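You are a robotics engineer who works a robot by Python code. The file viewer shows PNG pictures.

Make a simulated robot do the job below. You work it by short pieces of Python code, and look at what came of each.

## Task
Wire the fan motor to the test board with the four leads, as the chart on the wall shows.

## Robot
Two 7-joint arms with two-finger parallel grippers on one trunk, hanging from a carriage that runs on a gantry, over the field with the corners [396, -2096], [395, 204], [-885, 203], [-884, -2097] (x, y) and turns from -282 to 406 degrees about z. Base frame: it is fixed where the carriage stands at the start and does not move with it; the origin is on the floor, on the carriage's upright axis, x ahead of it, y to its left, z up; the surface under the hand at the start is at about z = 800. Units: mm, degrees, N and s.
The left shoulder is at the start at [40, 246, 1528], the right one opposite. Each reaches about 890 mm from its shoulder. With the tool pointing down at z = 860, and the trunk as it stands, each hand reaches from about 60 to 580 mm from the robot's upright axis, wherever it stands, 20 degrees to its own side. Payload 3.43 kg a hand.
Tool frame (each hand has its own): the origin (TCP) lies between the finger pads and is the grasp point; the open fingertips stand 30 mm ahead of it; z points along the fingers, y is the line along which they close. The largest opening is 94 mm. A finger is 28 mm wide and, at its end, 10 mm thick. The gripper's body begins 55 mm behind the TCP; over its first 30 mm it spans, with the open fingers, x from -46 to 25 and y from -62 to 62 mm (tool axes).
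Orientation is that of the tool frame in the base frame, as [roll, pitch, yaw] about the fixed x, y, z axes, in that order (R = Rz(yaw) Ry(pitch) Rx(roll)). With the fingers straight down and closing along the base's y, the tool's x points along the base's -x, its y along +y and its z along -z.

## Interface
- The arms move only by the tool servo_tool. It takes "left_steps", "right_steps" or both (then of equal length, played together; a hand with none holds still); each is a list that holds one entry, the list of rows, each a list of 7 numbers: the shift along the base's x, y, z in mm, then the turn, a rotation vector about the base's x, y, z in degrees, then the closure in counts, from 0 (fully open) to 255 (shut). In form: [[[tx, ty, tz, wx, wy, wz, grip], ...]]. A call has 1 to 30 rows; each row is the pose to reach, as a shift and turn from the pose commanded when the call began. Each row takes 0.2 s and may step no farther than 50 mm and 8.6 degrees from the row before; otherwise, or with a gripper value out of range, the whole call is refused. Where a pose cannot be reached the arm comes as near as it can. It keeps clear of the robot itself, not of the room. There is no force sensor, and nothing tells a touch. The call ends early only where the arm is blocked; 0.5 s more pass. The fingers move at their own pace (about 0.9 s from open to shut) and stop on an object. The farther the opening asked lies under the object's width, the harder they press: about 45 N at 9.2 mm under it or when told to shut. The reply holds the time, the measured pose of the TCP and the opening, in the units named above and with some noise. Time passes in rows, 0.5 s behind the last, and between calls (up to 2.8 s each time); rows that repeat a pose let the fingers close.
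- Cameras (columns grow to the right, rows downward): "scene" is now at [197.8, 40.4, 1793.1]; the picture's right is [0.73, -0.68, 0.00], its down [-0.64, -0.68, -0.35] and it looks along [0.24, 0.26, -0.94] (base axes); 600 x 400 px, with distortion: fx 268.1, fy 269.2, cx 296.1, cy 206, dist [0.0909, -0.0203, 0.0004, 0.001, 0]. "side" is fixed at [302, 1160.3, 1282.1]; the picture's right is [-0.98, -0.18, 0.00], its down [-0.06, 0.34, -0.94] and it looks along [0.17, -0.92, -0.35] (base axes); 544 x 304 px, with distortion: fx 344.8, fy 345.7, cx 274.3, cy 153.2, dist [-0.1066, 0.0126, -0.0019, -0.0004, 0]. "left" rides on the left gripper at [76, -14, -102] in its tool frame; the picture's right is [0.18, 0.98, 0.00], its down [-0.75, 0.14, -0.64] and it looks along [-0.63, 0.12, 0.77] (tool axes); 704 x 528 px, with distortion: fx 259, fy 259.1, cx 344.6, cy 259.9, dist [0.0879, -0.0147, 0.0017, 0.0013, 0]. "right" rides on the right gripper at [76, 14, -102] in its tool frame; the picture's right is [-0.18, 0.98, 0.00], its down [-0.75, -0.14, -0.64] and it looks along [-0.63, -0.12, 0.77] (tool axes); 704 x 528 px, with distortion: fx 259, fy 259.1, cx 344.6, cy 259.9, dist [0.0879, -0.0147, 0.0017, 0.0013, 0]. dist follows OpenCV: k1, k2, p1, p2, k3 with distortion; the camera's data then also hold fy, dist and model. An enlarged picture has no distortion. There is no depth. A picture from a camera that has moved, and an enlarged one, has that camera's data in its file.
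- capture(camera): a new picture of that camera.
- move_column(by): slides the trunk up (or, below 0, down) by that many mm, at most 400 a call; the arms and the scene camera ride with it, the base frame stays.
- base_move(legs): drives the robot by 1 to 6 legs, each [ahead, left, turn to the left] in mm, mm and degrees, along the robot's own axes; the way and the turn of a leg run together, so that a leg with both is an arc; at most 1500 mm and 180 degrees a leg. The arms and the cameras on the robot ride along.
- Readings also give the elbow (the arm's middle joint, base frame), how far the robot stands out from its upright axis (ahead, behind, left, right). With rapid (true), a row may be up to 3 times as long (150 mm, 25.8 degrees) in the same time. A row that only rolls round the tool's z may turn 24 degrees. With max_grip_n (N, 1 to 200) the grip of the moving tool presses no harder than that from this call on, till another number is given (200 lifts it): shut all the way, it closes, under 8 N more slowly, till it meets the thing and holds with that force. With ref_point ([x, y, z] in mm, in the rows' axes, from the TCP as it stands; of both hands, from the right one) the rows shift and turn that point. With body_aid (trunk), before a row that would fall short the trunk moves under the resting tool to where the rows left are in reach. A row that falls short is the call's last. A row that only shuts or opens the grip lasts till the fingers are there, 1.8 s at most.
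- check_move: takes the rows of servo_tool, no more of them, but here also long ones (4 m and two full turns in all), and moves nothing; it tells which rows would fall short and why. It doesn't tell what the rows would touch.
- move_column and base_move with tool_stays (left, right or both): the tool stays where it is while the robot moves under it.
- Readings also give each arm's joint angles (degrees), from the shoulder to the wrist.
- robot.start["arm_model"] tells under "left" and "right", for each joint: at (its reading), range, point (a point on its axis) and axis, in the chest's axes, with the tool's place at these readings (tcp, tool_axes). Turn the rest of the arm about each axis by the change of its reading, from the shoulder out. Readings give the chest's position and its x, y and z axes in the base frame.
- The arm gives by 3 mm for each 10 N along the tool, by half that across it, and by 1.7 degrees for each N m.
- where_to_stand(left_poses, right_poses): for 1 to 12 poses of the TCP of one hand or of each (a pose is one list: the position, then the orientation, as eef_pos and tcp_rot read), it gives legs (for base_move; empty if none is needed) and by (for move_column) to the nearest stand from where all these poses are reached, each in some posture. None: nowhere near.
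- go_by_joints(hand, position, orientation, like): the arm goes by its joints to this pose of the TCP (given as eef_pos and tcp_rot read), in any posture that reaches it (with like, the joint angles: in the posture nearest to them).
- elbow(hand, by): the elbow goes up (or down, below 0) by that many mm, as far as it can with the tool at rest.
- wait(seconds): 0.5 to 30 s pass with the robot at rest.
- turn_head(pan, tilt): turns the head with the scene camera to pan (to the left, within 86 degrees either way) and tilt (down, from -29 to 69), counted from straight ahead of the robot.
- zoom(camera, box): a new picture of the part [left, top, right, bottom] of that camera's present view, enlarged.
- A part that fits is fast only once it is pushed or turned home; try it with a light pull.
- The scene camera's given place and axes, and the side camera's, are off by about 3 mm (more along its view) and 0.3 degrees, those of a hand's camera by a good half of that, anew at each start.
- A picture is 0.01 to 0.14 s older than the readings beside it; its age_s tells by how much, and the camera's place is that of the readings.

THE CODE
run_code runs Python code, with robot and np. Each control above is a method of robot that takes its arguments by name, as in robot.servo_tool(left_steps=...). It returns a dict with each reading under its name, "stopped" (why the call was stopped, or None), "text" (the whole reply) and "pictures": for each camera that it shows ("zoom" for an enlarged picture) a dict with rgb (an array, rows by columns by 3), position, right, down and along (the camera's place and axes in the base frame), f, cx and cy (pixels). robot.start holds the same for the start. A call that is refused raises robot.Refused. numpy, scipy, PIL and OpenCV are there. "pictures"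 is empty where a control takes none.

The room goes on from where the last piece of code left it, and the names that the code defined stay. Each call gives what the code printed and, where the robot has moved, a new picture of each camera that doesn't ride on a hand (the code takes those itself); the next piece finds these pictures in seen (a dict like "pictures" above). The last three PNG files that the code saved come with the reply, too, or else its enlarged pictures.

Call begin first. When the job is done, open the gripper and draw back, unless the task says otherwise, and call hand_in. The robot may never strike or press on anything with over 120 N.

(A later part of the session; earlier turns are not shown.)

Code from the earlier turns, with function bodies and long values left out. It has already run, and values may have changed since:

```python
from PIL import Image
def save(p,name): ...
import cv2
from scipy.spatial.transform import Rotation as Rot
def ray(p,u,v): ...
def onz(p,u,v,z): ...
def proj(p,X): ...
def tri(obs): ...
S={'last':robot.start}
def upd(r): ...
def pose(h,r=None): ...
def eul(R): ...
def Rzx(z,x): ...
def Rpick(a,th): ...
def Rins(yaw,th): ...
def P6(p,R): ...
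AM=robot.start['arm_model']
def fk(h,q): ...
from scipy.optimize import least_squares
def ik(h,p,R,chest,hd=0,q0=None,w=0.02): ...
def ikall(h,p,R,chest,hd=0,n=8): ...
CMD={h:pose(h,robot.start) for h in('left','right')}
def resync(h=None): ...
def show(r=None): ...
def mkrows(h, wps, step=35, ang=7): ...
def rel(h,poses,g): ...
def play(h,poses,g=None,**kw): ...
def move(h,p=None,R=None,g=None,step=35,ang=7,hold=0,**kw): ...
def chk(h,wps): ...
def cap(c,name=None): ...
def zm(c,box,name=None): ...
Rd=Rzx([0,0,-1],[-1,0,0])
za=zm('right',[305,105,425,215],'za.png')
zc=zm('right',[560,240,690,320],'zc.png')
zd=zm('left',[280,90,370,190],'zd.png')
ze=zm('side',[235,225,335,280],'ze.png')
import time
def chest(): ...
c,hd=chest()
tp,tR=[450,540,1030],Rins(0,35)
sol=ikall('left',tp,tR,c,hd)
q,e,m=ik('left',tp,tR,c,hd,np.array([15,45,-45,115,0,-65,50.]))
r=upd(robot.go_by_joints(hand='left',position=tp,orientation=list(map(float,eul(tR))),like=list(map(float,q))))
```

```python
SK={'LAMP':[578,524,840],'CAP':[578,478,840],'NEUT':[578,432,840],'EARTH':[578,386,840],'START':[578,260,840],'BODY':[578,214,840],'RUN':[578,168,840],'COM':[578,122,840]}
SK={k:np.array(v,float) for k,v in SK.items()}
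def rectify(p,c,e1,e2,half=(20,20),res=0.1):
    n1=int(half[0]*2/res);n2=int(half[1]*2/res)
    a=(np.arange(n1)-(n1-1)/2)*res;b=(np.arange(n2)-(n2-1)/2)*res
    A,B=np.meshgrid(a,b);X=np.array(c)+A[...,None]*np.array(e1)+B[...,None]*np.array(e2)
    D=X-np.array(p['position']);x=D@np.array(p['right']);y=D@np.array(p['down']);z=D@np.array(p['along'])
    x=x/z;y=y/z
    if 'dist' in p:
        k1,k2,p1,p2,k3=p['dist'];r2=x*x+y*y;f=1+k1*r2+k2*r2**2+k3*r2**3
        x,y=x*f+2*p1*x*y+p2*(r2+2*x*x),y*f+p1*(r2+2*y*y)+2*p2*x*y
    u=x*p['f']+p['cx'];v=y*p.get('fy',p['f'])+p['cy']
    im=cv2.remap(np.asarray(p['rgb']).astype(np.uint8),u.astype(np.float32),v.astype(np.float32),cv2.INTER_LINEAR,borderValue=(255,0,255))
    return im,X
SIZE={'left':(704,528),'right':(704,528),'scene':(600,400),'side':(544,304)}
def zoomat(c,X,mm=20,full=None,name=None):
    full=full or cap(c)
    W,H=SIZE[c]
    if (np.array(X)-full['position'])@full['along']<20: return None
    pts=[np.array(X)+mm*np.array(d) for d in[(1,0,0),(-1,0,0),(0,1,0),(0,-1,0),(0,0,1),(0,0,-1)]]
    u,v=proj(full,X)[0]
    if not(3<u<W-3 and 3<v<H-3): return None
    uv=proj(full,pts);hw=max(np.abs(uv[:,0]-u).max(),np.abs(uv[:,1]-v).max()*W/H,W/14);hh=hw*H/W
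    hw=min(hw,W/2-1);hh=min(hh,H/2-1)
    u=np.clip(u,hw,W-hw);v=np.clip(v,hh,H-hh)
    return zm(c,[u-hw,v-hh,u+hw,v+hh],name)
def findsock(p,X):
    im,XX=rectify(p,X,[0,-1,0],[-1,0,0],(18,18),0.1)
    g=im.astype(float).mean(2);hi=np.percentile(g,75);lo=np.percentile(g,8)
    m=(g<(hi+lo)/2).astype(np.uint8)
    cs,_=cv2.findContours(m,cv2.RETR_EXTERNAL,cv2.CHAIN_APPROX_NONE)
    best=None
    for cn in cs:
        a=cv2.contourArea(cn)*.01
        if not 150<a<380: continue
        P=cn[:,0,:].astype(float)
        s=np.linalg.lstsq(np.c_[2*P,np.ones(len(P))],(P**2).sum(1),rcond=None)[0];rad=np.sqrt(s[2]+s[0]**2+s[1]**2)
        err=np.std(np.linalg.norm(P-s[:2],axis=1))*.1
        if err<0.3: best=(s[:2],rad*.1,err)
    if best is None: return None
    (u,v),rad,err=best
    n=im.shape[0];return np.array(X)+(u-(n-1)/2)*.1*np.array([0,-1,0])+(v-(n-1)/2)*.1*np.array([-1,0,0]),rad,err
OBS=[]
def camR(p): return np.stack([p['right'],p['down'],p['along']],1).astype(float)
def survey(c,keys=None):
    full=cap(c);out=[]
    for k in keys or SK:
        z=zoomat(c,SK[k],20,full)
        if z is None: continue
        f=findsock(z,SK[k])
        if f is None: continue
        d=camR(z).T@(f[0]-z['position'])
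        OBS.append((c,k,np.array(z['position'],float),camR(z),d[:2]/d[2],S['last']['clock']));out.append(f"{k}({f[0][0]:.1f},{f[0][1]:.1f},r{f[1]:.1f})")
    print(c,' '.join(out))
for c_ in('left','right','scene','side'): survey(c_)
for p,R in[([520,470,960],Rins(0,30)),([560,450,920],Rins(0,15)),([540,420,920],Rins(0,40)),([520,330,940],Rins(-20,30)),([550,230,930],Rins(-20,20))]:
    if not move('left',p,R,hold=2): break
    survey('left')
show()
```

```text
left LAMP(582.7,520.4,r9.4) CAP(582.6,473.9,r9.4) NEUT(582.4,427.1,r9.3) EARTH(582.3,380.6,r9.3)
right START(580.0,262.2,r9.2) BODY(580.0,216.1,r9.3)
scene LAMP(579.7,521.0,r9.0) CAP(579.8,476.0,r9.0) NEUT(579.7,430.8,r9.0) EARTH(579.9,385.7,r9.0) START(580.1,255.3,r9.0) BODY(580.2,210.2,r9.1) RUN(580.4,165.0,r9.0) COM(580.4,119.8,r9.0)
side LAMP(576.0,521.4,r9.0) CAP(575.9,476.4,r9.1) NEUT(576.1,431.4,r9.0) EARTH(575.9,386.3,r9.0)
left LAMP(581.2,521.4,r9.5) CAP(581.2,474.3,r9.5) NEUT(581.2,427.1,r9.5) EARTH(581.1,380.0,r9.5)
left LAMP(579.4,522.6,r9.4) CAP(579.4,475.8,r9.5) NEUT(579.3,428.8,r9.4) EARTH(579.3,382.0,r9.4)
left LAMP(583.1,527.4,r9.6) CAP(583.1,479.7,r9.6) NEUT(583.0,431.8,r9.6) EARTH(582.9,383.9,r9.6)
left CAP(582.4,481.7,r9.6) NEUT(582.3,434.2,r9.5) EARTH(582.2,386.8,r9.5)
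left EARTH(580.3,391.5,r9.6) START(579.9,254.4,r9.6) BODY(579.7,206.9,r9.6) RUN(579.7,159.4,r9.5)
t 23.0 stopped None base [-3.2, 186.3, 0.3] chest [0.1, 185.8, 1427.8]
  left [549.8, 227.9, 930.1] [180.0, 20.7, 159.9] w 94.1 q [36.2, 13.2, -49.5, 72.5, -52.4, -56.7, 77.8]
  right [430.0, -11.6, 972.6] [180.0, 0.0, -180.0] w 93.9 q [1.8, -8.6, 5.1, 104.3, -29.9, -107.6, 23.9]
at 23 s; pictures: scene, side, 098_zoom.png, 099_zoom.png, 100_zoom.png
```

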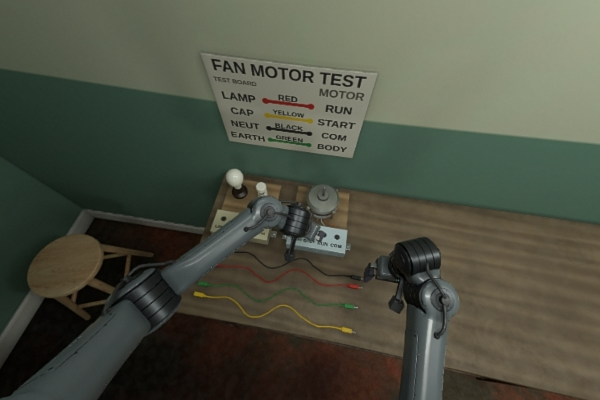

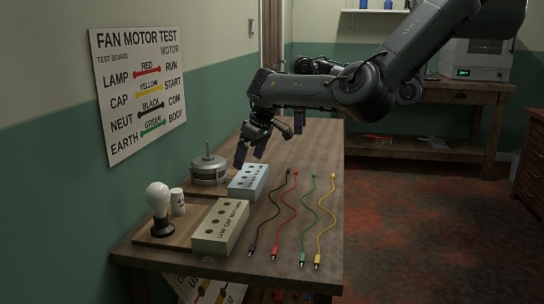

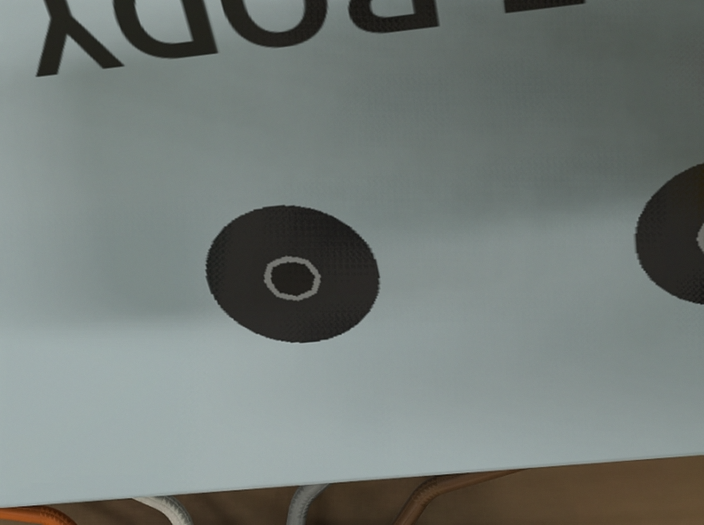

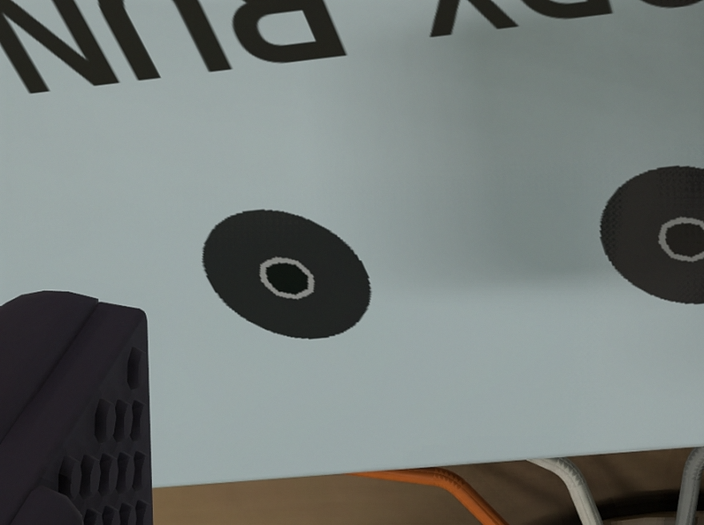

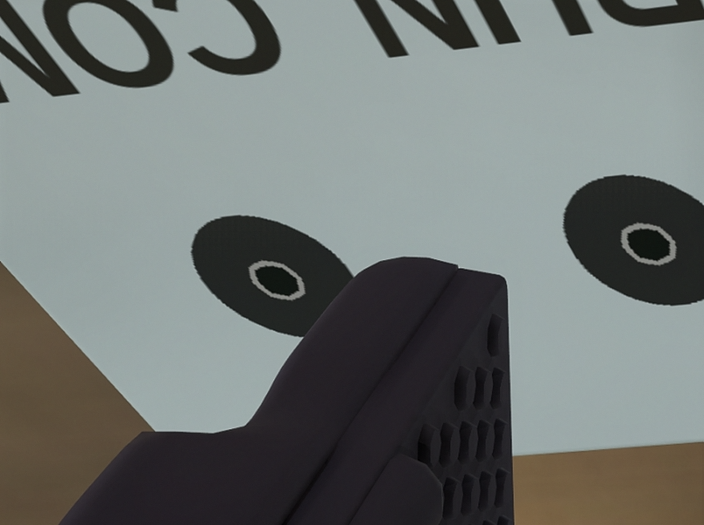

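```python
for p,R in[([540,170,920],Rins(-20,35)),([560,200,930],Rins(-60,20)),([550,290,950],Rins(-70,30)),([560,400,950],Rins(-45,10)),([520,400,980],Rins(0,20)),([540,470,910],Rins(10,35))]:
    if not move('left',p,R,hold=2): break
    survey('left')
move('left',[430,540,1000],Rins(0,35))
for p,R in[([500,60,980],Rins(0,20)),([540,150,940],Rins(10,25)),([540,190,915],Rins(20,40)),([570,200,930],Rins(20,10)),([550,230,940],Rins(55,25)),([540,130,920],Rins(60,35)),([540,280,960],Rins(35,35))]:
    if not move('right',p,R,hold=2): break
    survey('right')
move('right',[450,0,1000],Rins(20,30))
show()
```

```text
left START(581.7,259.8,r9.5) BODY(581.6,212.4,r9.6) RUN(581.5,164.9,r9.5) COM(581.4,117.6,r9.5)
left START(577.7,253.8,r9.5) BODY(577.6,206.5,r9.6) RUN(577.5,159.1,r9.5)
left 
left LAMP(576.7,522.6,r9.4) CAP(576.7,476.0,r9.4) NEUT(576.6,429.3,r9.4) EARTH(576.6,382.8,r9.4)
left LAMP(577.9,522.3,r9.3) CAP(577.8,476.0,r9.4) NEUT(577.7,429.5,r9.3) EARTH(577.5,383.1,r9.3)
left LAMP(583.0,525.3,r9.6) CAP(582.8,477.4,r9.7) NEUT(582.6,429.4,r9.6) EARTH(582.4,381.6,r9.6)
right START(577.9,259.3,r9.2) BODY(578.2,213.3,r9.3) RUN(578.3,167.1,r9.2) COM(578.5,120.8,r9.3)
right EARTH(579.1,392.9,r9.3) START(579.5,259.0,r9.3) BODY(579.7,212.5,r9.4) RUN(579.8,165.8,r9.4) COM(580.0,119.0,r9.4)
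right START(584.3,261.5,r9.6) BODY(584.6,213.5,r9.7) RUN(584.9,165.1,r9.7) COM(585.2,116.6,r9.7)
right CAP(575.4,482.9,r9.2) NEUT(575.6,436.9,r9.2) EARTH(575.8,390.9,r9.2) START(576.4,257.6,r9.3) BODY(576.7,211.3,r9.4) RUN(576.8,164.8,r9.3) COM(577.1,118.2,r9.4)
right START(578.6,258.7,r9.3) BODY(578.6,212.2,r9.4) RUN(578.7,165.6,r9.4)
right START(580.4,266.3,r9.4) BODY(580.4,219.4,r9.5) RUN(580.5,172.2,r9.4) COM(580.6,125.2,r9.5)
right LAMP(579.7,531.2,r9.3) CAP(579.8,484.9,r9.3) NEUT(579.9,438.2,r9.3) EARTH(580.0,391.6,r9.3) START(580.2,256.6,r9.4) BODY(580.2,209.9,r9.4) RUN(580.2,162.9,r9.4)
t 46.7 stopped None base [-3.2, 186.3, 0.3] chest [1.4, 185.0, 1429.6]
  left [432.2, 541.0, 1000.9] [179.9, 35.3, 179.9] w 94.1 q [24.0, 75.7, -60.8, 119.0, -23.1, -41.4, 98.4]
  right [448.7, -1.5, 1000.0] [180.0, 29.9, -160.0] w 93.9 q [-6.0, -3.8, 9.2, 115.0, -56.8, -75.9, 28.7]
at 47 s; pictures: scene, side, 205_zoom.png, 206_zoom.png, 207_zoom.png
```

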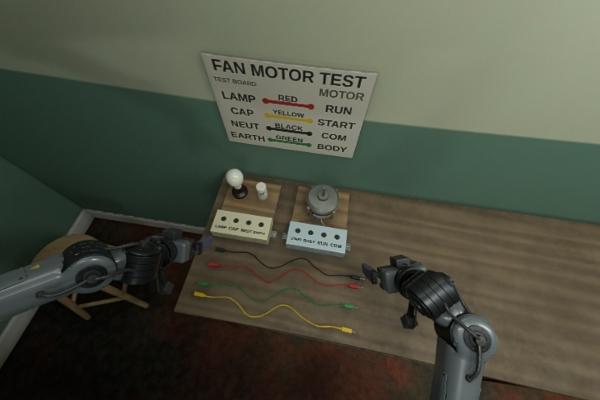

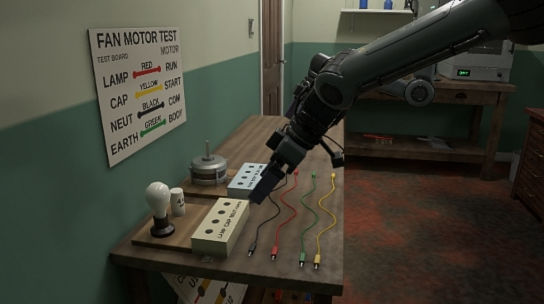

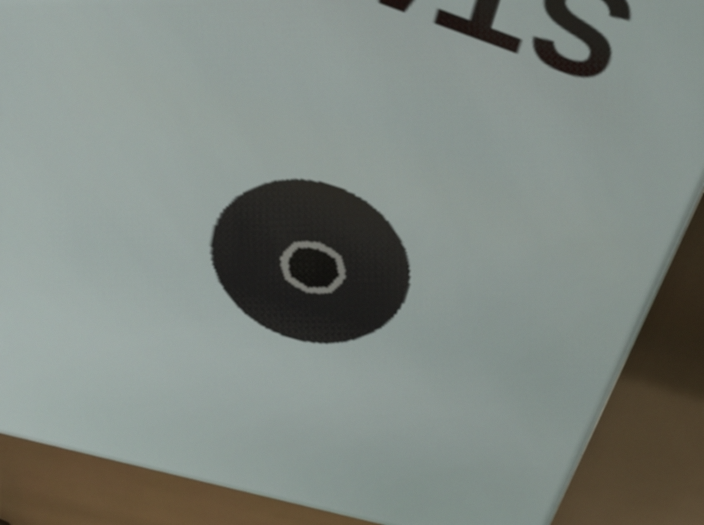

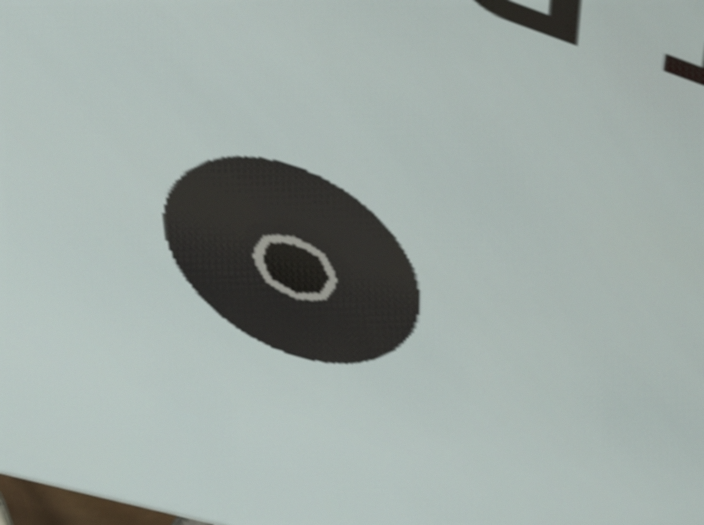

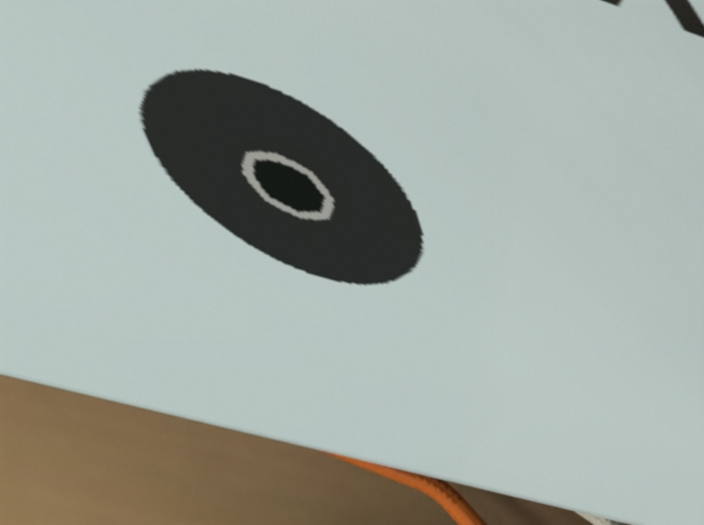

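```python
cams=['left','right','scene','side'];keys=list(SK)
def unpack(x):
    off={c:x[6*i:6*i+6] for i,c in enumerate(cams)};y=x[24:]
    sk={}
    for i,k in enumerate(keys):
        b=y[0:3] if i<4 else y[3:6];j=(i%4)-1.5
        sk[k]=np.array([b[0]+j*y[6]*b[2]*.01,b[1]-j*y[6],y[7]])
    return off,sk
def resid(x,detail=False):
    off,sk=unpack(x);out=[]
    for c,k,o,R,xy,t in OBS:
        o2=o+R@off[c][:3];R2=R@Rot.from_rotvec(np.radians(off[c][3:])).as_matrix()
        d=R2@np.array([xy[0],xy[1],1]);d/=np.linalg.norm(d);v=sk[k]-o2
        out.append((v-d*(v@d))/0.3)
    if detail: return out
    pri=[off[c]/(np.array([2,2,4,.2,.2,.2]) if c in('left','right') else np.array([3,3,6,.3,.3,.3])) for c in cams]
    return np.concatenate(out+pri)
x0=np.r_[np.zeros(24),578,454,0,578,190,0,45,842]
s=least_squares(resid,x0,loss='soft_l1');OFF,sk=unpack(s.x)
print(OFF);print(s.x[24:]);print(sk)
cov=np.linalg.inv(s.jac.T@s.jac);print('sd',np.sqrt(np.diag(cov)))
rs=resid(s.x,True)
import collections;dd=collections.OrderedDict()
for o,r_ in zip(OBS,rs): dd.setdefault((o[0],o[5]),[]).append(r_*.3)
for k,v in dd.items(): print(k,len(v),np.mean(v,0),np.std(v,0))
```

```text
{'left': array([ 0.36,  1.65,  1.5 ,  0.45, -0.02, -0.06]), 'right': array([-0.1 ,  1.53, -0.05,  0.22, -0.  ,  0.24]), 'scene': array([-0.01,  0.64, -5.09, -0.11, -0.04,  0.09]), 'side': array([ 0.32, -2.17,  3.18,  0.24,  0.08,  0.06])}
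[574.05 452.47   0.03 574.21 187.59  -0.19  44.96 846.88]
{'LAMP': array([574.03, 519.91, 846.88]), 'CAP': array([574.04, 474.95, 846.88]), 'NEUT': array([574.06, 429.98, 846.88]), 'EARTH': array([574.07, 385.02, 846.88]), 'START': array([574.34, 255.03, 846.88]), 'BODY': array([574.25, 210.07, 846.88]), 'RUN': array([574.17, 165.1 , 846.88]), 'COM': array([574.08, 120.14, 846.88])}
sd [0.4  0.57 0.38 0.11 0.09 0.07 0.43 0.57 0.42 0.13 0.07 0.07 2.43 2.68 1.21 0.17 0.15 0.06 2.41 3.18 4.03 0.18 0.14 0.26 0.21 0.26 0.18 0.21 0.25 0.2  0.06
 0.48]
('left', 15.3) 4 [-0.24 -0.5  -0.14] [0.04 0.23 0.06]
('right', 15.3) 2 [-0.65  0.06 -0.57] [0.06 0.01 0.04]
('scene', 15.3) 8 [ 0. -0.  0.] [0.1  0.04 0.04]
('side', 15.3) 4 [-0. -0.  0.] [0.06 0.03 0.03]
('left', 16.7) 4 [-0.04  1.23 -0.13] [0.18 0.15 0.2 ]
('left', 17.9) 4 [-0.52  0.55 -0.21] [0.12 0.38 0.16]
('left', 19.4) 4 [ 0.27 -0.43  0.29] [0.07 0.15 0.04]
('left', 21.5) 3 [-0.26 -0.25 -0.44] [0.01 0.02 0.09]
('left', 23.0) 4 [-0.17  0.81 -0.33] [0.32 0.36 0.14]
('left', 24.5) 4 [ 0.3  -1.42  0.56] [0.25 0.16 0.27]
('left', 26.4) 3 [-0.18  0.5  -0.34] [0.16 0.05 0.06]
('left', 29.1) 4 [ 0.05 -0.1   0.04] [0.11 0.07 0.08]
('left', 31.0) 4 [0.84 1.6  1.16] [0.24 0.06 0.19]
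('left', 32.3) 4 [ 0.15 -0.15  0.19] [0.02 0.07 0.02]
('right', 35.5) 4 [0.46 0.12 0.44] [0.03 0.14 0.02]
('right', 37.0) 5 [-0.06 -0.01 -0.05] [0.15 0.09 0.06]
('right', 38.3) 4 [-0.12 -0.07 -0.43] [0.13 0.47 0.05]
('right', 39.9) 7 [ 0.46 -0.19  0.33] [0.12 0.28 0.09]
('right', 41.6) 3 [-0.27  0.29 -0.03] [0.01 0.1  0.11]
('right', 43.0) 4 [-0.42  0.12 -0.17] [0.04 0.12 0.19]
('right', 44.5) 7 [ 0.01 -0.24 -0.14] [0.07 0.09 0.19]
at 47 s; pictures: none, as the robot has not moved
```

```python
SK=sk
def fix(p,c):
    if p.get('fixed'): return p
    p=dict(p);R=camR(p);p['raw']=(np.array(p['position'],float),R)
    p['position']=np.array(p['position'])+R@OFF[c][:3];R2=R@Rot.from_rotvec(np.radians(OFF[c][3:])).as_matrix()
    p['right'],p['down'],p['along']=R2[:,0],R2[:,1],R2[:,2];p['fixed']=True;p['cam']=c
    return p
def cap(c,name=None):
    p=robot.capture(camera=c)['pictures'][c]
    if name: save(p,name)
    return fix(p,c)
def zm(c,box,name=None):
    p=robot.zoom(camera=c,box=[int(round(b)) for b in box])['pictures']['zoom']
    if name: save(p,name)
    return fix(p,c)
def wait(t=0.5): return upd(robot.wait(seconds=t))
for i in range(6):
    r=wait(0.5);full=cap('left');z=zoomat('left',SK['CAP'],20,full);f=findsock(z,SK['CAP'])
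    print(r['clock'],r['left_eef_pos'],r['left_tcp_rot'],z['raw'][0],f[0],round(f[1],2))
print(CMD['left'][0])
for nm,z,pts in[('rR',za,[(155,222),(503,146)]),('kR',za,[(166,402),(484,353)])]:
    print(nm,[onz(fix(z,'right'),u,v,807) for u,v in pts])
zd_=fix(zd,'left');ze_=fix(ze,'side')
print('rL tip',tri([(zd_,508,147),(ze_,204,190)]),'root',tri([(zd_,434,135),(ze_,208.5,170)]))
print('kL tip',tri([(zd_,431,427),(ze_,76,167)]),'root',tri([(zd_,364,414),(ze_,85,147)]))
zs=zoomat('scene',[420,50,805],60,name='zs.png');zs2=zoomat('scene',[400,520,805],80,name='zs2.png')
```

```text
47.2 [432.4, 540.9, 1000.9] [179.9, 35.3, 179.9] [ 310.1  525.  1040.4] [572.55 474.37 846.88] 9.0
47.7 [432.3, 540.8, 1000.9] [179.9, 35.3, 179.9] [ 310.1  525.  1040.4] [572.6  474.4  846.88] 9.0
48.2 [432.3, 540.9, 1000.9] [179.9, 35.3, 179.9] [ 310.1  525.  1040.4] [572.62 474.37 846.88] 9.0
48.7 [432.3, 540.9, 1000.9] [179.9, 35.3, 179.9] [ 310.1  525.  1040.4] [572.62 474.36 846.88] 8.99
49.2 [432.3, 540.9, 1000.9] [179.9, 35.3, 179.9] [ 310.1  525.  1040.4] [572.62 474.36 846.88] 8.99
49.7 [432.3, 540.9, 1000.9] [179.9, 35.3, 179.9] [ 310.1  525.  1040.4] [572.62 474.36 846.88] 9.0
[ 430.  540. 1000.]
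rR [array([431.65,  19.38, 807.  ]), array([430.62,  71.5 , 807.  ])]
kR [array([460.01,  14.45, 807.  ]), array([461.38,  66.56, 807.  ])]
rL tip (array([420.73, 544.11, 808.18]), [0.1, 0.1]) root (array([421.44, 530.31, 807.68]), [0.1, 0.1])
kL tip (array([475.42, 539.19, 808.22]), [0.1, 0.1]) root (array([475.28, 525.06, 808.02]), [0.1, 0.1])
at 50 s; pictures: scene, side, zs.png, zs2.png
```

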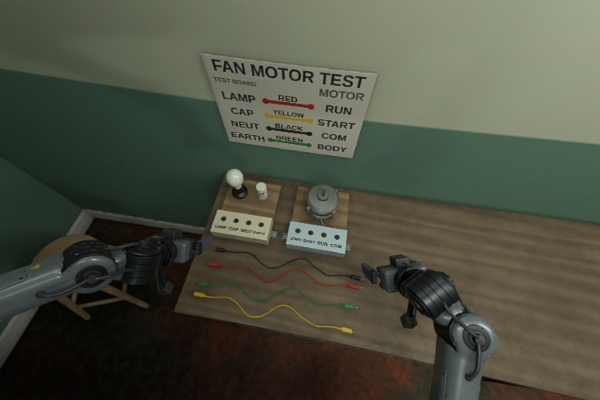

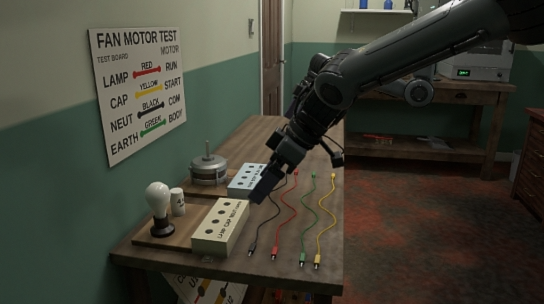

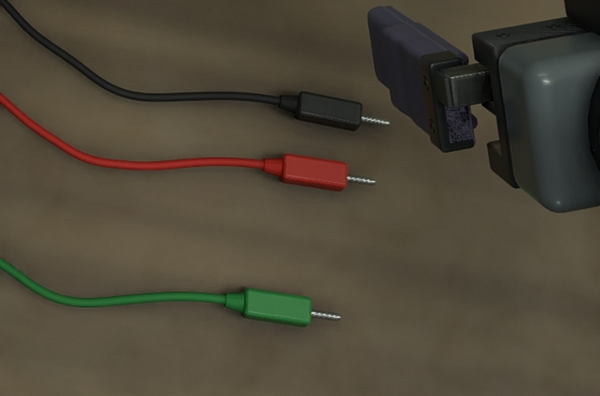

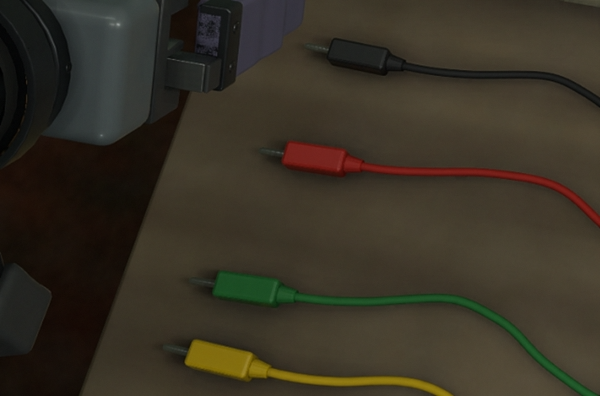

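```python
from PIL import ImageDraw
def plugmodel(tip,a,n,W=12):
    a=np.array(a,float);a/=np.linalg.norm(a);n=np.array(n,float);n=n-a*(n@a);n/=np.linalg.norm(n);b=np.cross(a,n);tip=np.array(tip,float)
    L=[];C=[[tip-a*s+n*i*W/2+b*j*W/2 for i,j in[(1,1),(1,-1),(-1,-1),(-1,1)]] for s in(14,44)]
    for c_ in C: L+=[(c_[i],c_[(i+1)%4]) for i in range(4)]
    L+=[(C[0][i],C[1][i]) for i in range(4)];L.append((tip,tip-a*52));return L
def overlay(p,lines=(),pts=(),name='o.png',scale=1):
    im=Image.fromarray(np.asarray(p['rgb']).astype(np.uint8))
    if scale!=1: im=im.resize((int(im.width*scale),int(im.height*scale)),Image.BICUBIC)
    d=ImageDraw.Draw(im)
    for A,B in lines:
        uv=(proj(p,[A,B])+.5)*scale-.5;d.line([tuple(uv[0]),tuple(uv[1])],fill=(0,255,255))
    for X in pts:
        u,v=(proj(p,X)[0]+.5)*scale-.5;d.line([u-6,v,u+6,v],fill=(255,0,255));d.line([u,v-6,u,v+6],fill=(255,0,255))
    im.save(name)
za_=fix(za,'right')
t=onz(za_,155,222,808);e=onz(za_,503,146,808);t2=onz(za_,166,402,808);e2=onz(za_,484,353,808)
overlay(za_,plugmodel(t,t-e,[0,0,1])+plugmodel(t2,t2-e2,[0,0,1]),name='o1.png')
def topview(c='scene',box=None,ctr=(450,300),half=(330,220),res=0.7,z=806,name='top.png'):
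    full=cap(c)
    if box is None:
        uv=proj(full,[[ctr[0]+i*half[1],ctr[1]+j*half[0],z] for i in(-1,1) for j in(-1,1)]);box=[max(0,uv[:,0].min()),max(0,uv[:,1].min()),min(SIZE[c][0],uv[:,0].max()),min(SIZE[c][1],uv[:,1].max())]
    p=zm(c,box);im,_=rectify(p,[ctr[0],ctr[1],z],[0,-1,0],[-1,0,0],half,res)
    im=Image.fromarray(im);d=ImageDraw.Draw(im)
    for y in range(-200,900,50):
        u=(ctr[1]+half[0]-y)/res
        if 0<u<im.width: d.line([u,0,u,8],fill='white');d.text((u+2,8),str(y),fill='white')
    for x in range(0,900,50):
        v=(ctr[0]+half[1]-x)/res
        if 0<v<im.height: d.line([0,v,8,v],fill='white');d.text((10,v-5),str(x),fill='white')
    im.save(name);return p
topview(z=847,name='top.png')
zy=zoomat('scene',[303,55,808],45,name='zy.png')
for zc_ in(1430,1350):
  for th in(40,45):
    for nm,p,R in[('pickR y',[303,80,835],Rpick([0,-1],th)),('pickR k',[461,65,835],Rpick([0,-1],th)),('insSTART',[559,255,885],Rins(0,th)),('insCOM',[559,120,885],Rins(0,th))]:
        sol=ikall('left',p,R,[0,186,zc_],0,5)
        print(zc_,th,nm,[(q.round(0).astype(int).tolist(),round(m)) for q,e,m in sol[:2]])
```

```text
1430 40 pickR y [([43, 18, -108, 79, -8, -2, -140], 32), ([-5, -6, -18, 72, -54, -37, 153], 17)]
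1430 40 pickR k [([51, 1, -109, 44, -14, 22, -133], 24), ([32, -10, -22, 25, -52, -20, 150], 13)]
1430 40 insSTART [([28, 18, -65, 76, 7, -54, 61], 41), ([23, 15, -58, 76, 11, -53, 50], 38)]
1430 40 insCOM [([37, 0, -78, 57, 5, -57, 74], 23), ([30, -4, -67, 56, 19, -54, 51], 19)]
1430 45 pickR y [([33, 19, -91, 80, -23, -10, -150], 22), ([-6, -7, -18, 75, -51, -44, 151], 16)]
1430 45 pickR k [([52, 1, -108, 46, -19, 17, -134], 24), ([28, -11, -19, 32, -49, -31, 150], 12)]
1430 45 insSTART [([26, 18, -67, 75, 17, -51, 55], 41), ([16, 10, -51, 75, 23, -46, 32], 33)]
1430 45 insCOM [([37, 0, -82, 57, 15, -55, 70], 23), ([29, -4, -69, 55, 27, -50, 47], 19)]
1350 40 pickR y [([45, 24, -100, 95, -17, -11, -138], 34), ([30, 24, -79, 94, -30, -15, -151], 21)]
1350 40 pickR k [([57, 11, -103, 66, -21, 11, -131], 34), ([47, 11, -82, 64, -35, 5, -147], 25)]
1350 40 insSTART [([31, 23, -62, 90, -6, -65, 70], 46), ([16, 10, -44, 89, 22, -63, 25], 33)]
1350 40 insCOM [([39, 5, -73, 74, -2, -69, 75], 28), ([31, 0, -65, 73, 21, -67, 45], 23)]
1350 45 pickR y [([47, 23, -100, 96, -22, -16, -135], 37), ([-8, -8, -17, 90, -64, -52, 168], 4)]
1350 45 pickR k [([59, 10, -102, 67, -26, 7, -130], 33), ([19, -15, -6, 57, -60, -52, 157], 8)]
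1350 45 insSTART [([32, 24, -69, 90, 8, -63, 63], 47), ([23, 19, -58, 90, 19, -61, 43], 42)]
1350 45 insCOM [([39, 5, -78, 74, 13, -67, 66], 28), ([29, 0, -67, 72, 33, -62, 37], 23)]
at 50 s; pictures: o1.png, top.png, zy.png
```

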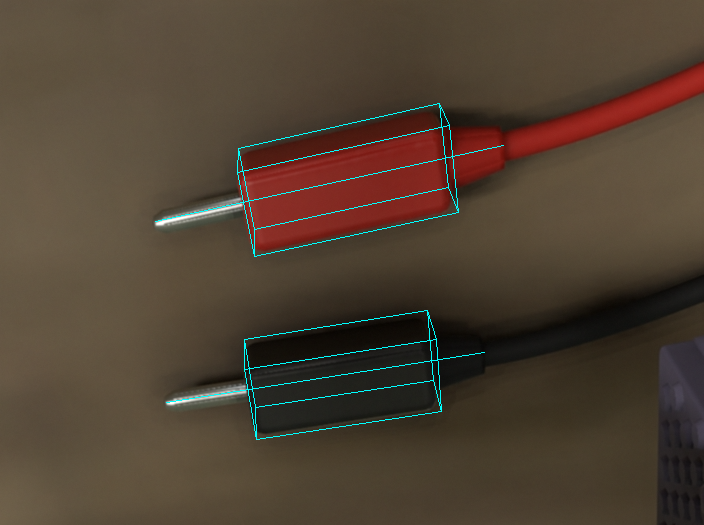

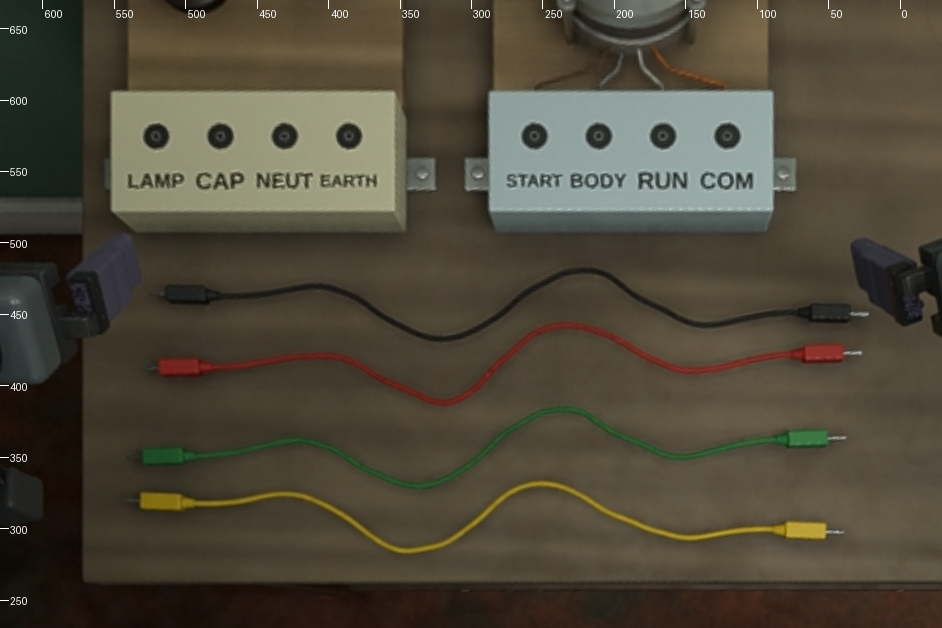

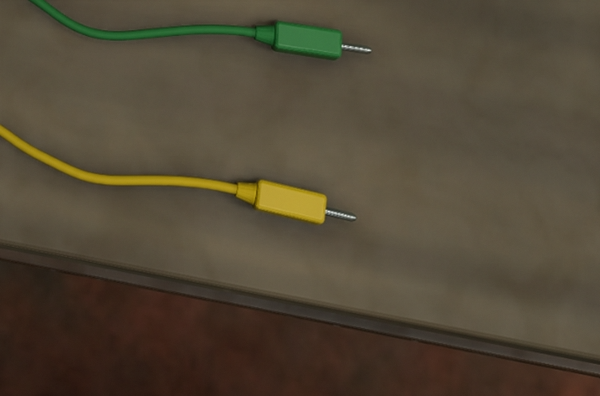

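```python
TH=45
def gw(w): return int(round(255*(1-w/94.)))
def graspTCP(tip,a,th=TH,zc=803.0,s=37.5):
    a=np.array([a[0],a[1],0.]);a/=np.linalg.norm(a);R=Rpick(a,th)
    c=np.array(tip,float)-a*s;c[2]=zc
    return c-R@np.array([-14,0,30.]),R
t=onz(zy,356,218,808);e=onz(zy,236,189,808);print(t,e,np.linalg.norm(t-e))
tipY,aY=t,(t-e)/np.linalg.norm(t-e)
r=upd(robot.move_column(by=-40));resync()
move('right',[450,-200,980],Rins(20,30))
pg,Rg=graspTCP(tipY,aY);print(pg,eul(Rg))
wps=[([430,380,990],Rins(-30,40)),(pg+[30,40,130],Rg),(pg+[0,0,50],Rg)]
ps=mkrows('left',wps,60,12);print(len(ps));print(chk('left',ps))
show()
```

```text
[300.45  31.33 808.  ] [302.86  83.18 808.  ] 51.912236150661506
[302.71  80.09 834.11] [-180.    -45.    -92.66]
17
left hand would fall short: row 10, 11, 12, 13, 14, 15, 16, 17 (row 10: joint 5, 7 at its end (1 is at the shoulder); short by 6.0 mm and 3.0 degrees; another posture of the arm reaches the last pose; with body_aid the robot looks for a place from which the rows are in reach)
t 53.8 stopped None base [-3.2, 186.3, 0.3] chest [-0.2, 186.1, 1388.3]
  left [431.1, 539.3, 959.9] [179.9, 35.3, 179.9] w 94.1 q [24.6, 75.8, -61.6, 119.0, -23.0, -41.3, 98.5]
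  right [449.1, -201.0, 980.5] [179.8, 29.9, -160.0] w 93.9 q [-6.4, 51.2, 3.1, 108.9, -64.2, -31.6, 68.3]
at 54 s; pictures: scene, side
```

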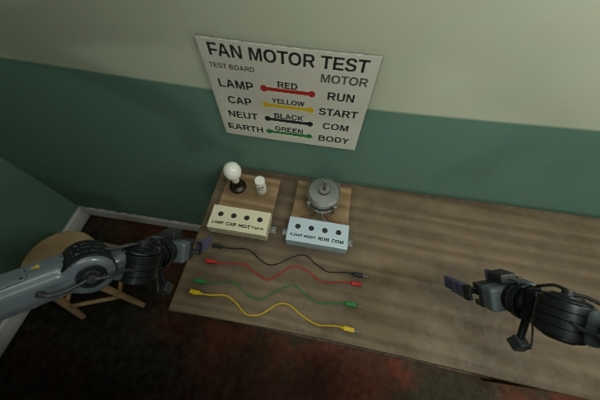

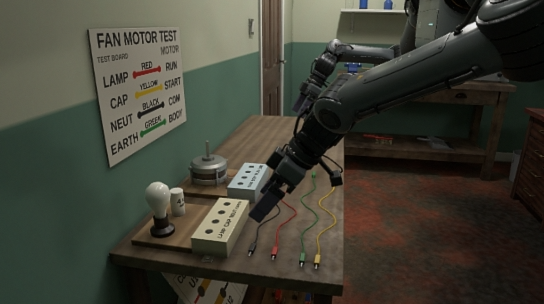

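```python
def rotm(ax,a):
    x,y,z=ax;c=np.cos(a);s=np.sin(a);C=1-c
    return np.array([[c+x*x*C,x*y*C-z*s,x*z*C+y*s],[y*x*C+z*s,c+y*y*C,y*z*C-x*s],[z*x*C-y*s,z*y*C+x*s,c+z*z*C]])
AMn={h:dict(P=np.array(m['point']),A=np.array(m['axis'])/np.linalg.norm(m['axis'],axis=1)[:,None],at=np.array(m['at']),tcp=np.array(m['tcp']),T=np.array(m['tool_axes']).T,rg=np.array(m['range'])) for h,m in AM.items()}
def fkj(h,q):
    m=AMn[h];R=np.eye(3);t=np.zeros(3);P=np.zeros((7,3));A=np.zeros((7,3))
    for i in range(7):
        P[i]=R@m['P'][i]+t;A[i]=R@m['A'][i];Ri=rotm(m['A'][i],np.radians(q[i]-m['at'][i]));t=t+R@(m['P'][i]-Ri@m['P'][i]);R=R@Ri
    p=R@m['tcp']+t;J=np.vstack([np.cross(A,p-P).T,A.T*200])
    return p,R@m['T'],J,P
def ik2(h,p,R,base,q,it=25):
    Rc=rotm([0,0,1],np.radians(base[3]));pc=Rc.T@(np.array(p)-np.array(base[:3]));Rr=Rc.T@R;rg=AMn[h]['rg'];q=np.array(q,float)
    for k in range(it):
        a,b,J,P=fkj(h,q);e=np.r_[pc-a,Rot.from_matrix(Rr@b.T).as_rotvec()*200]
        Ji=J.T@np.linalg.inv(J@J.T+25*np.eye(6));g=np.exp(-(q-rg[:,0])/12)-np.exp(-(rg[:,1]-q)/12)
        N=np.eye(7)-np.linalg.pinv(J)@J;gn=N@g/(np.linalg.norm(g)+.02)
        dq=np.degrees(Ji@e)+(gn*6 if k<it-4 else 0);dq*=min(1,20/np.abs(dq).max())
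        q=np.clip(q+dq,rg[:,0],rg[:,1])
    a,b,J,P=fkj(h,q);e=np.linalg.norm(np.r_[pc-a,Rot.from_matrix(Rr@b.T).as_rotvec()*200])
    return q,e,np.min(np.minimum(q-rg[:,0],rg[:,1]-q))-(100 if e>2 else 0),P@Rc.T+np.array(base[:3])
def track(h,A,B,base,q0,n=6):
    rv=Rot.from_matrix(B[1]@A[1].T).as_rotvec();q=q0;ms=[];qs=[]
    for i in range(n+1):
        f=i/n;p=np.array(A[0])*(1-f)+np.array(B[0])*f+[0,0,60*np.sin(np.pi*f)]
        q,e,m,P=ik2(h,p,Rot.from_rotvec(rv*f).as_matrix()@A[1],base,q,25 if i==0 else 12);ms.append(m);qs.append(q)
    return min(ms),qs[0],qs[-1]
t0=time.time();res=[]
for h in('left','right'):
  for bx in(0,):
    for by in(-100,0,100,190):
      for hd in((-20,0,20) if h=='left' else (-40,-20,0)):
        base=[bx,by,1420,hd]
        a=track(h,([559,255,885],Rins(0,45)),([303,80,834],Rpick([0,-1],45)),base,[20,20,-40,80,0,-50,30])
        b=track(h,([559,120,885],Rins(0,45)),([461,65,834],Rpick([0,-1],45)),base,[20,20,-40,80,0,-50,30])
        print(h,base,round(a[0]),round(b[0]),a[1].round(0),a[2].round(0),b[2].round(0))
print(time.time()-t0)
```

```text
left [0, -100, 1420, -20] 5 6 [-24.  57. -16.  95.   4. -29.  71.] [-32.  26.  12.  94. -67.  -9. 167.] [ -2.  28.   7.  69. -75. -13. 166.]
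left [0, -100, 1420, 0] 3 5 [  8.  39. -30.  83.  -9. -31.  52.] [ -6.  29. -12.  84. -72. -14. 169.] [ 25. -15.  61.  53. -63. -91. 105.]
left [0, -100, 1420, 20] -100 12 [ 30.  20. -46.  63. -14. -27.  43.] [ 15.  15. -25.  65. -80. -23. 161.] [ 37. -11.  27.  19. -44. -70.  98.]
left [0, 0, 1420, -20] 6 -100 [-13.  50. -26.  99.  10. -40.  63.] [-26.  13.   9.  97. -67. -24. 166.] [ 26. -23.  85.  75. -61. -94.  98.]
left [0, 0, 1420, 0] -100 1 [ 12.  34. -41.  86.   1. -40.  51.] [   3.  -23.   56.  110.  -28. -105.   63.] [ 19. -22.  46.  58. -53. -81. 107.]
left [0, 0, 1420, 20] -100 2 [ 29.  15. -55.  67.  -6. -35.  46.] [  5. -23.  42.  73. -77. -96. 113.] [ 32. -19.  19.  25. -40. -66. 102.]
left [0, 100, 1420, -20] -100 -100 [ -3.  40. -38.  98.  20. -49.  54.] [ 62. -23. 147. 131. -47. -91.  45.] [ 17. -23.  63.  77. -49. -82. 102.]
left [0, 100, 1420, 0] -100 -100 [ 18.  26. -53.  84.  11. -47.  49.] [-10. -23.  24.  82. -70. -70. 129.] [ 16. -23.  29.  55. -43. -70. 109.]
left [0, 100, 1420, 20] -100 -100 [ 30.   6. -64.  65.   3. -40.  46.] [ -6. -23.   7.  70. -58. -74. 118.] [ 35. -23.  13.  14. -28. -56.  99.]
left [0, 190, 1420, -20] -100 -100 [  9.  33. -51.  92.  30. -56.  49.] [-18. -21.  13.  89. -54. -52. 138.] [ 10. -23.  35.  67. -45. -65. 118.]
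left [0, 190, 1420, 0] -100 -100 [ 24.  16. -64.  77.  19. -52.  49.] [-12. -23.   2.  78. -48. -60. 126.] [ 19. -23.  13.  43. -36. -57. 116.]
left [0, 190, 1420, 20] -100 -100 [ 31.  -4. -70.  57.  11. -43.  45.] [ -8. -23. -10.  65. -41. -64. 116.] [ 35. -23.  21.  11.  -5. -53.  80.]
right [0, -100, 1420, -40] -100 -100 [ 19. -23. -95.   2.  42.   3.  62.] [-36. -23.   1.  49.  57.  64. 172.] [-13. -23.  62. 120. -45.  54.  97.]
right [0, -100, 1420, -20] -100 -100 [ -28.  -23. -144.    2.  -42.   13.   98.] [ 104.  147.   84.    2.  -84.   -3. -172.] [ 28. -23.  59.  69.  81.  89. 172.]
right [0, -100, 1420, 0] -100 -100 [ 44. -23. -91.   2.   0. -51.  91.] [ 74. -23. 147.  57. -84. 115. -96.] [ 88. -23. 147.  82.   3.  64. 172.]
right [0, 0, 1420, -40] -100 -100 [   6.  -23. -113.    2.   10.   -7.   68.] [-20. -23.  -0.  48.  83.  49. 172.] [  24.  -23.  -98.   22.   -0. -106.  -44.]
right [0, 0, 1420, -20] -100 -100 [109. -23. -88.   2.  78.  17. 172.] [ -3. -23.   9.  57.  84.  41. 172.] [ 34. -23. -79.   7.  -0. -94. -36.]
right [0, 0, 1420, 0] -100 -100 [ 44. -18. -91.  28.  -0. -56.  91.] [  26.  -23.  -67.   26.  -18. -104.   -6.] [ 40. -23. -64.   7.   0. -93. -33.]
right [0, 100, 1420, -40] -100 -100 [ 14. -23. -73.  35.  31. -38.  13.] [  21.  -23.  -99.   37.  -10. -101.  -30.] [ 30. -23. -93.  22.  -0. -98. -47.]
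right [0, 100, 1420, -20] -100 -100 [  35.  -23. -147.    2.   61.   23.  172.] [  0. -23.   4.  54.  84.  20. 172.] [ 35. -20. -77.  22.  -0. -96. -41.]
right [0, 100, 1420, 0] 1 -97 [ 36. -20. -76.  33.  21. -48.  61.] [  17.   -7.  -62.   59.  -25. -114.   -6.] [ 37. -20. -63.  21.  -0. -94. -37.]
right [0, 190, 1420, -40] -100 -100 [ 24. -23. -74.  18.  17. -29.  29.] [ 26. -22. -92.  43. -24. -99. -21.] [ 34. -23. -89.   2.  -0. -81. -51.]
right [0, 190, 1420, -20] -100 -95 [ 35. -23. -81.  30.  12. -40.  57.] [  22.   -7.  -72.   57.  -38. -109.   -5.] [ 37. -18. -75.  25.  -0. -91. -45.]
right [0, 190, 1420, 0] -100 13 [ 31.  -2. -72.  58.  24. -53.  52.] [  12.    7.  -59.   75.  -26. -115.   -9.] [ 35.  -4. -56.  38. -38. -98.  -7.]
3.5044305324554443
at 54 s; pictures: none, as the robot has not moved
```

```python
res=[]
for bx in(0,70,140):
  for bz in(1420,1490,1560):
    for hd in(-30,-15,0):
        base=[bx,195,bz,hd];q0=[20,20,-40,80,0,-50,30]
        a=track('right',([559,255,885],Rins(0,45)),([303,80,834],Rpick([0,-1],45)),base,q0)
        b=track('right',([559,120,885],Rins(0,45)),([461,65,834],Rpick([0,-1],45)),base,q0)
        print('R',base,round(a[0]),round(b[0]),a[1].round(0),a[2].round(0),b[2].round(0))
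res=[]
for bx in(0,70,140):
  for by in(100,195):
   for bz in(1420,1490,1560):
    for hd in(0,15,30):
        base=[bx,by,bz,hd];q0=[20,20,-40,80,0,-50,30]
        a=track('left',([559,475,885],Rins(0,45)),([322,505,834],Rpick([0,1],45)),base,q0)
        b=track('left',([559,430,885],Rins(0,45)),([476,490,834],Rpick([0,1],45)),base,q0)
        if min(a[0],b[0])>15: print('L',base,round(a[0]),round(b[0]),a[1].round(0),a[2].round(0),b[2].round(0))
```

```text
R [0, 195, 1420, -30] -100 -100 [ 30. -23. -73.  18.  16. -30.  39.] [  25.  -13.  -83.   53.  -26. -104.  -17.] [ 36. -22. -82.  22.  -0. -90. -48.]
R [0, 195, 1420, -15] 4 -100 [ 33. -19. -75.  40.  18. -43.  50.] [  20.   -2.  -69.   64.  -32. -111.   -9.] [ 40. -23. -71.   8.  -0. -83. -44.]
R [0, 195, 1420, 0] 0 13 [ 30.  -1. -72.  59.  24. -53.  52.] [  12.    8.  -58.   76.  -27. -115.   -9.] [ 35.  -4. -55.  39. -39. -98.  -7.]
R [0, 195, 1490, -30] -100 -100 [  32.  -23. -106.    2.    2.  -23.   79.] [ 112.  -23. -147.   58.   57.   65. -172.] [  81.  -19. -147.   27.   -1.   97. -172.]
R [0, 195, 1490, -15] -100 -100 [  36.  -23. -106.    2.    0.  -21.   92.] [ 115.  -23. -147.   69.   45.   66. -172.] [ 36. -23. -74.   8.   1. -78. -42.]
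R [0, 195, 1490, 0] 13 -97 [ 30. -10. -71.  36.  22. -39.  56.] [  18.    2.  -64.   54.  -34. -102.    2.] [ 37. -18. -63.   5.   0. -77. -38.]
R [0, 195, 1560, -30] -100 -93 [  30.  -23. -111.    2.    3.  -24.   84.] [  61.  -23. -147.    2.    7.  110. -172.] [ 30. -13. -84.  28.   0. -82. -38.]
R [0, 195, 1560, -15] -94 -93 [  38.  -15. -111.   22.    1.  -35.   99.] [ 21. -14. -84.  22.  -0. -82. -28.] [ 31. -13. -76.  22.  -0. -81. -36.]
R [0, 195, 1560, 0] -90 -97 [  40.  -13. -108.   22.    1.  -37.  108.] [ 22. -13. -74.  19. -10. -80. -14.] [ 34. -17. -66.   5.  -0. -73. -34.]
R [70, 195, 1420, -30] 0 -100 [ 24. -23. -85.  45.  21. -43.  42.] [  19.   -3.  -85.   68.  -25. -111.  -15.] [ 33. -23. -84.  22. -11. -88. -34.]
R [70, 195, 1420, -15] 0 12 [ 26.  -9. -82.  59.  28. -52.  45.] [  14.    5.  -76.   77.  -20. -115.  -13.] [  32.  -11.  -68.   43.  -33. -100.  -12.]
R [70, 195, 1420, 0] -100 6 [ 26.   4. -81.  71.  37. -59.  47.] [   8.   13.  -69.   85.  -12. -115.  -13.] [  22.    4.  -55.   62.  -30. -109.  -13.]
R [70, 195, 1490, -30] -100 -100 [ 18. -23. -62.  14.  26. -16.  22.] [ 20. -10. -96.  49.  -4. -97. -27.] [ 29. -15. -88.  26.  -0. -87. -41.]
R [70, 195, 1490, -15] 5 -100 [ 25. -18. -81.  36.  25. -37.  51.] [  17.   -2.  -80.   56.  -25. -102.   -5.] [ 33. -23. -77.   2.  -0. -75. -37.]
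R [70, 195, 1490, 0] 9 19 [ 23.  -3. -78.  53.  33. -46.  51.] [  10.    7.  -69.   66.  -21. -106.   -3.] [ 29.  -4. -65.  35. -31. -91.  -6.]
R [70, 195, 1560, -30] -100 -100 [  24.  -23. -123.    2.    4.  -25.   93.] [  63.  -19. -147.   27.   -2.   93. -172.] [  61.  -23. -147.    3.    3.  106. -172.]
R [70, 195, 1560, -15] -100 -100 [  29.  -23. -121.    2.    2.  -28.  105.] [  91.  -23. -147.   54.   32.   76. -172.] [ 29. -23. -79.   2.  -0. -72. -33.]
R [70, 195, 1560, 0] 7 -98 [ 29. -16. -94.  20.  19. -35.  83.] [ 17.  -5. -77.  35. -31. -87.  10.] [ 29. -18. -69.   4.  -0. -72. -30.]
R [140, 195, 1420, -30] 0 10 [ 19. -13. -91.  63.  33. -49.  34.] [  17.    4.  -94.   80.  -12. -115.  -19.] [  27.  -13.  -82.   50.  -28. -102.  -18.]
R [140, 195, 1420, -15] -100 6 [ 22.  -4. -89.  71.  42. -56.  38.] [  13.   11.  -88.   85.   -5. -115.  -17.] [  22.   -0.  -72.   64.  -22. -109.  -18.]
R [140, 195, 1420, 0] -100 2 [ 24.   5. -90.  79.  53. -63.  40.] [   7.   17.  -81.   90.    1. -115.  -15.] [  16.   11.  -65.   77.   -8. -113.  -24.]
R [140, 195, 1490, -30] 3 -100 [ 16. -20. -89.  42.  29. -35.  39.] [  17.   -2.  -97.   61.  -15. -103.  -13.] [ 25. -23. -92.  15.  -2. -81. -36.]
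R [140, 195, 1490, -15] 9 13 [ 18. -10. -86.  53.  36. -43.  43.] [  12.    5.  -88.   68.  -11. -106.  -10.] [ 26. -10. -78.  39. -24. -93. -11.]
R [140, 195, 1490, 0] 7 15 [ 18.   0. -83.  63.  45. -50.  45.] [   7.   11.  -79.   74.   -5. -108.   -9.] [  18.    4.  -66.   56.  -21. -100.  -10.]
R [140, 195, 1560, -30] -100 -100 [  16.  -23. -104.    2.   21.  -20.   65.] [-15. -23.  22.  58.  48.  33. 172.] [ 22. -23. -94.   2.  -0. -72. -34.]
R [140, 195, 1560, -15] -100 -100 [ 20. -23. -95.  16.  26. -28.  66.] [ 13.  -6. -91.  40. -17. -90.  -2.] [ 24. -23. -83.   2.  -0. -72. -30.]
R [140, 195, 1560, 0] 14 10 [ 16.  -9. -80.  38.  38. -35.  54.] [  9.   2. -80.  50. -13. -94.  -0.] [ 23. -13. -73.  17.  -6. -78. -20.]
L [0, 100, 1490, 0] 24 30 [ 11.  35. -34.  66.  -5. -19.  49.] [ 18.  36. -62.  69. -49. -81.   8.] [ 36.  17. -66.  33. -31. -70. -18.]
L [0, 195, 1490, 0] 23 28 [ 14.  30. -44.  70.   3. -28.  50.] [ 16.  25. -57.  68. -46. -92.   5.] [ 36.   8. -64.  30. -27. -76. -19.]
L [70, 100, 1490, 0] 25 24 [  0.  41. -35.  79.   1. -21.  52.] [ 10.  41. -61.  79. -47. -85.  12.] [ 28.  27. -64.  53. -43. -77.  -3.]
L [70, 100, 1490, 15] 28 32 [ 17.  29. -44.  67.  -6. -20.  43.] [ 25.  31. -76.  71. -42. -83.   0.] [ 38.   9. -77.  36. -30. -72. -19.]
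L [70, 100, 1560, 0] 41 20 [  6.  33. -39.  60.   4. -10.  49.] [ 17.  33. -77.  60. -31. -74.   5.] [ 30.  12. -70.  22. -17. -62. -23.]
L [70, 195, 1490, 0] 19 28 [  4.  36. -45.  82.  10. -30.  50.] [  7.  30. -57.  78. -44. -96.   8.] [ 27.  17. -61.  51. -41. -86.  -4.]
L [70, 195, 1490, 15] 22 23 [ 17.  24. -54.  71.   3. -28.  44.] [ 21.  21. -73.  70. -42. -93.   1.] [ 36.  -0. -76.  32. -28. -78. -18.]
L [70, 195, 1560, 0] 34 15 [  8.  28. -49.  64.  12. -19.  49.] [ 16.  23. -74.  58. -35. -81.   9.] [ 29.   1. -67.  17.  -7. -67. -30.]
L [140, 100, 1490, 0] 28 23 [ -9.  48. -37.  88.   9. -21.  54.] [  4.  45. -65.  86. -42. -87.  15.] [ 19.  33. -61.  67. -47. -83.   5.]
L [140, 100, 1490, 15] 29 30 [  6.  36. -43.  80.  -2. -21.  43.] [ 19.  38. -79.  81. -38. -86.   3.] [ 31.  21. -76.  56. -38. -80.  -8.]
L [140, 100, 1490, 30] 32 26 [ 21.  23. -53.  67.  -9. -19.  38.] [ 32.  27. -92.  73. -36. -83.  -4.] [ 39.   3. -88.  39. -29. -72. -20.]
L [140, 100, 1560, 0] 39 43 [ -4.  39. -41.  70.  11. -12.  51.] [ 11.  37. -80.  68. -28. -76.   9.] [ 24.  24. -74.  45. -30. -70.  -4.]
L [140, 100, 1560, 15] 40 24 [ 11.  28. -48.  61.   2. -10.  41.] [ 22.  29. -91.  62. -24. -75.  -3.] [ 31.   6. -83.  26. -17. -64. -22.]
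L [140, 195, 1490, 0] 17 22 [ -5.  41. -47.  91.  18. -31.  48.] [  1.  33. -61.  85. -42. -98.  12.] [ 17.  23. -58.  66. -42. -93.   0.]
L [140, 195, 1490, 15] 19 27 [  8.  31. -54.  83.   8. -30.  42.] [ 15.  27. -75.  80. -40. -96.   5.] [ 29.  11. -74.  53. -38. -87.  -6.]
L [140, 195, 1490, 30] 23 17 [ 19.  19. -61.  72.   1. -27.  38.] [ 25.  18. -88.  72. -39. -92.  -1.] [ 35.  -6. -88.  36. -29. -78. -17.]
L [140, 195, 1560, 0] 30 37 [ -1.  33. -51.  74.  19. -21.  49.] [ 10.  27. -77.  66. -32. -85.  13.] [ 24.  14. -73.  42. -30. -77.  -2.]
L [140, 195, 1560, 15] 32 18 [ 11.  23. -57.  65.  11. -18.  42.] [ 20.  19. -89.  60. -30. -83.   4.] [ 29.  -4. -82.  20. -11. -69. -25.]
at 54 s; pictures: none, as the robot has not moved
```

```python
r=upd(robot.move_column(by=130));resync()
r=upd(robot.base_move(legs=[[100,8,0]]));resync();show()
move('left',[470,600,1050],Rins(-10,35))
wps=[([450,-60,1000],Rins(20,35)),(pg+[40,-10,120],Rg),(pg+[0,0,50],Rg)]
ps=mkrows('right',wps,60,12);print(len(ps));print(chk('right',ps+[(pg,Rg)]))
show()
```

```text
t 57.2 stopped None base [102.4, 195.5, 0.4] chest [100.5, 194.0, 1519.0]
  left [531.1, 548.6, 1090.2] [179.9, 35.1, -180.0] w 94.1 q [24.8, 75.8, -61.9, 118.9, -22.8, -41.3, 98.4]
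  right [550.5, -194.5, 1109.2] [179.9, 29.8, -160.0] w 93.9 q [-6.5, 50.8, 3.4, 109.0, -64.4, -32.0, 68.1]
15
right hand would fall short: row 15, 16 (row 15: the arm would meet the robot's body; short by 10.0 mm and 1.0 degrees; another posture of the arm reaches the last pose; with body_aid the robot looks for a place from which the rows are in reach)
t 58.3 stopped None base [102.8, 195.5, 0.4] chest [100.7, 194.0, 1519.0]
  left [470.1, 598.9, 1050.3] [179.9, 35.0, 170.1] w 94.1 q [15.1, 85.0, -68.2, 116.1, -2.6, -25.1, 81.2]
  right [550.6, -194.6, 1109.1] [179.9, 29.8, -160.0] w 93.9 q [-6.5, 50.8, 3.4, 109.0, -64.4, -32.0, 68.1]
at 58 s; pictures: scene, side
```

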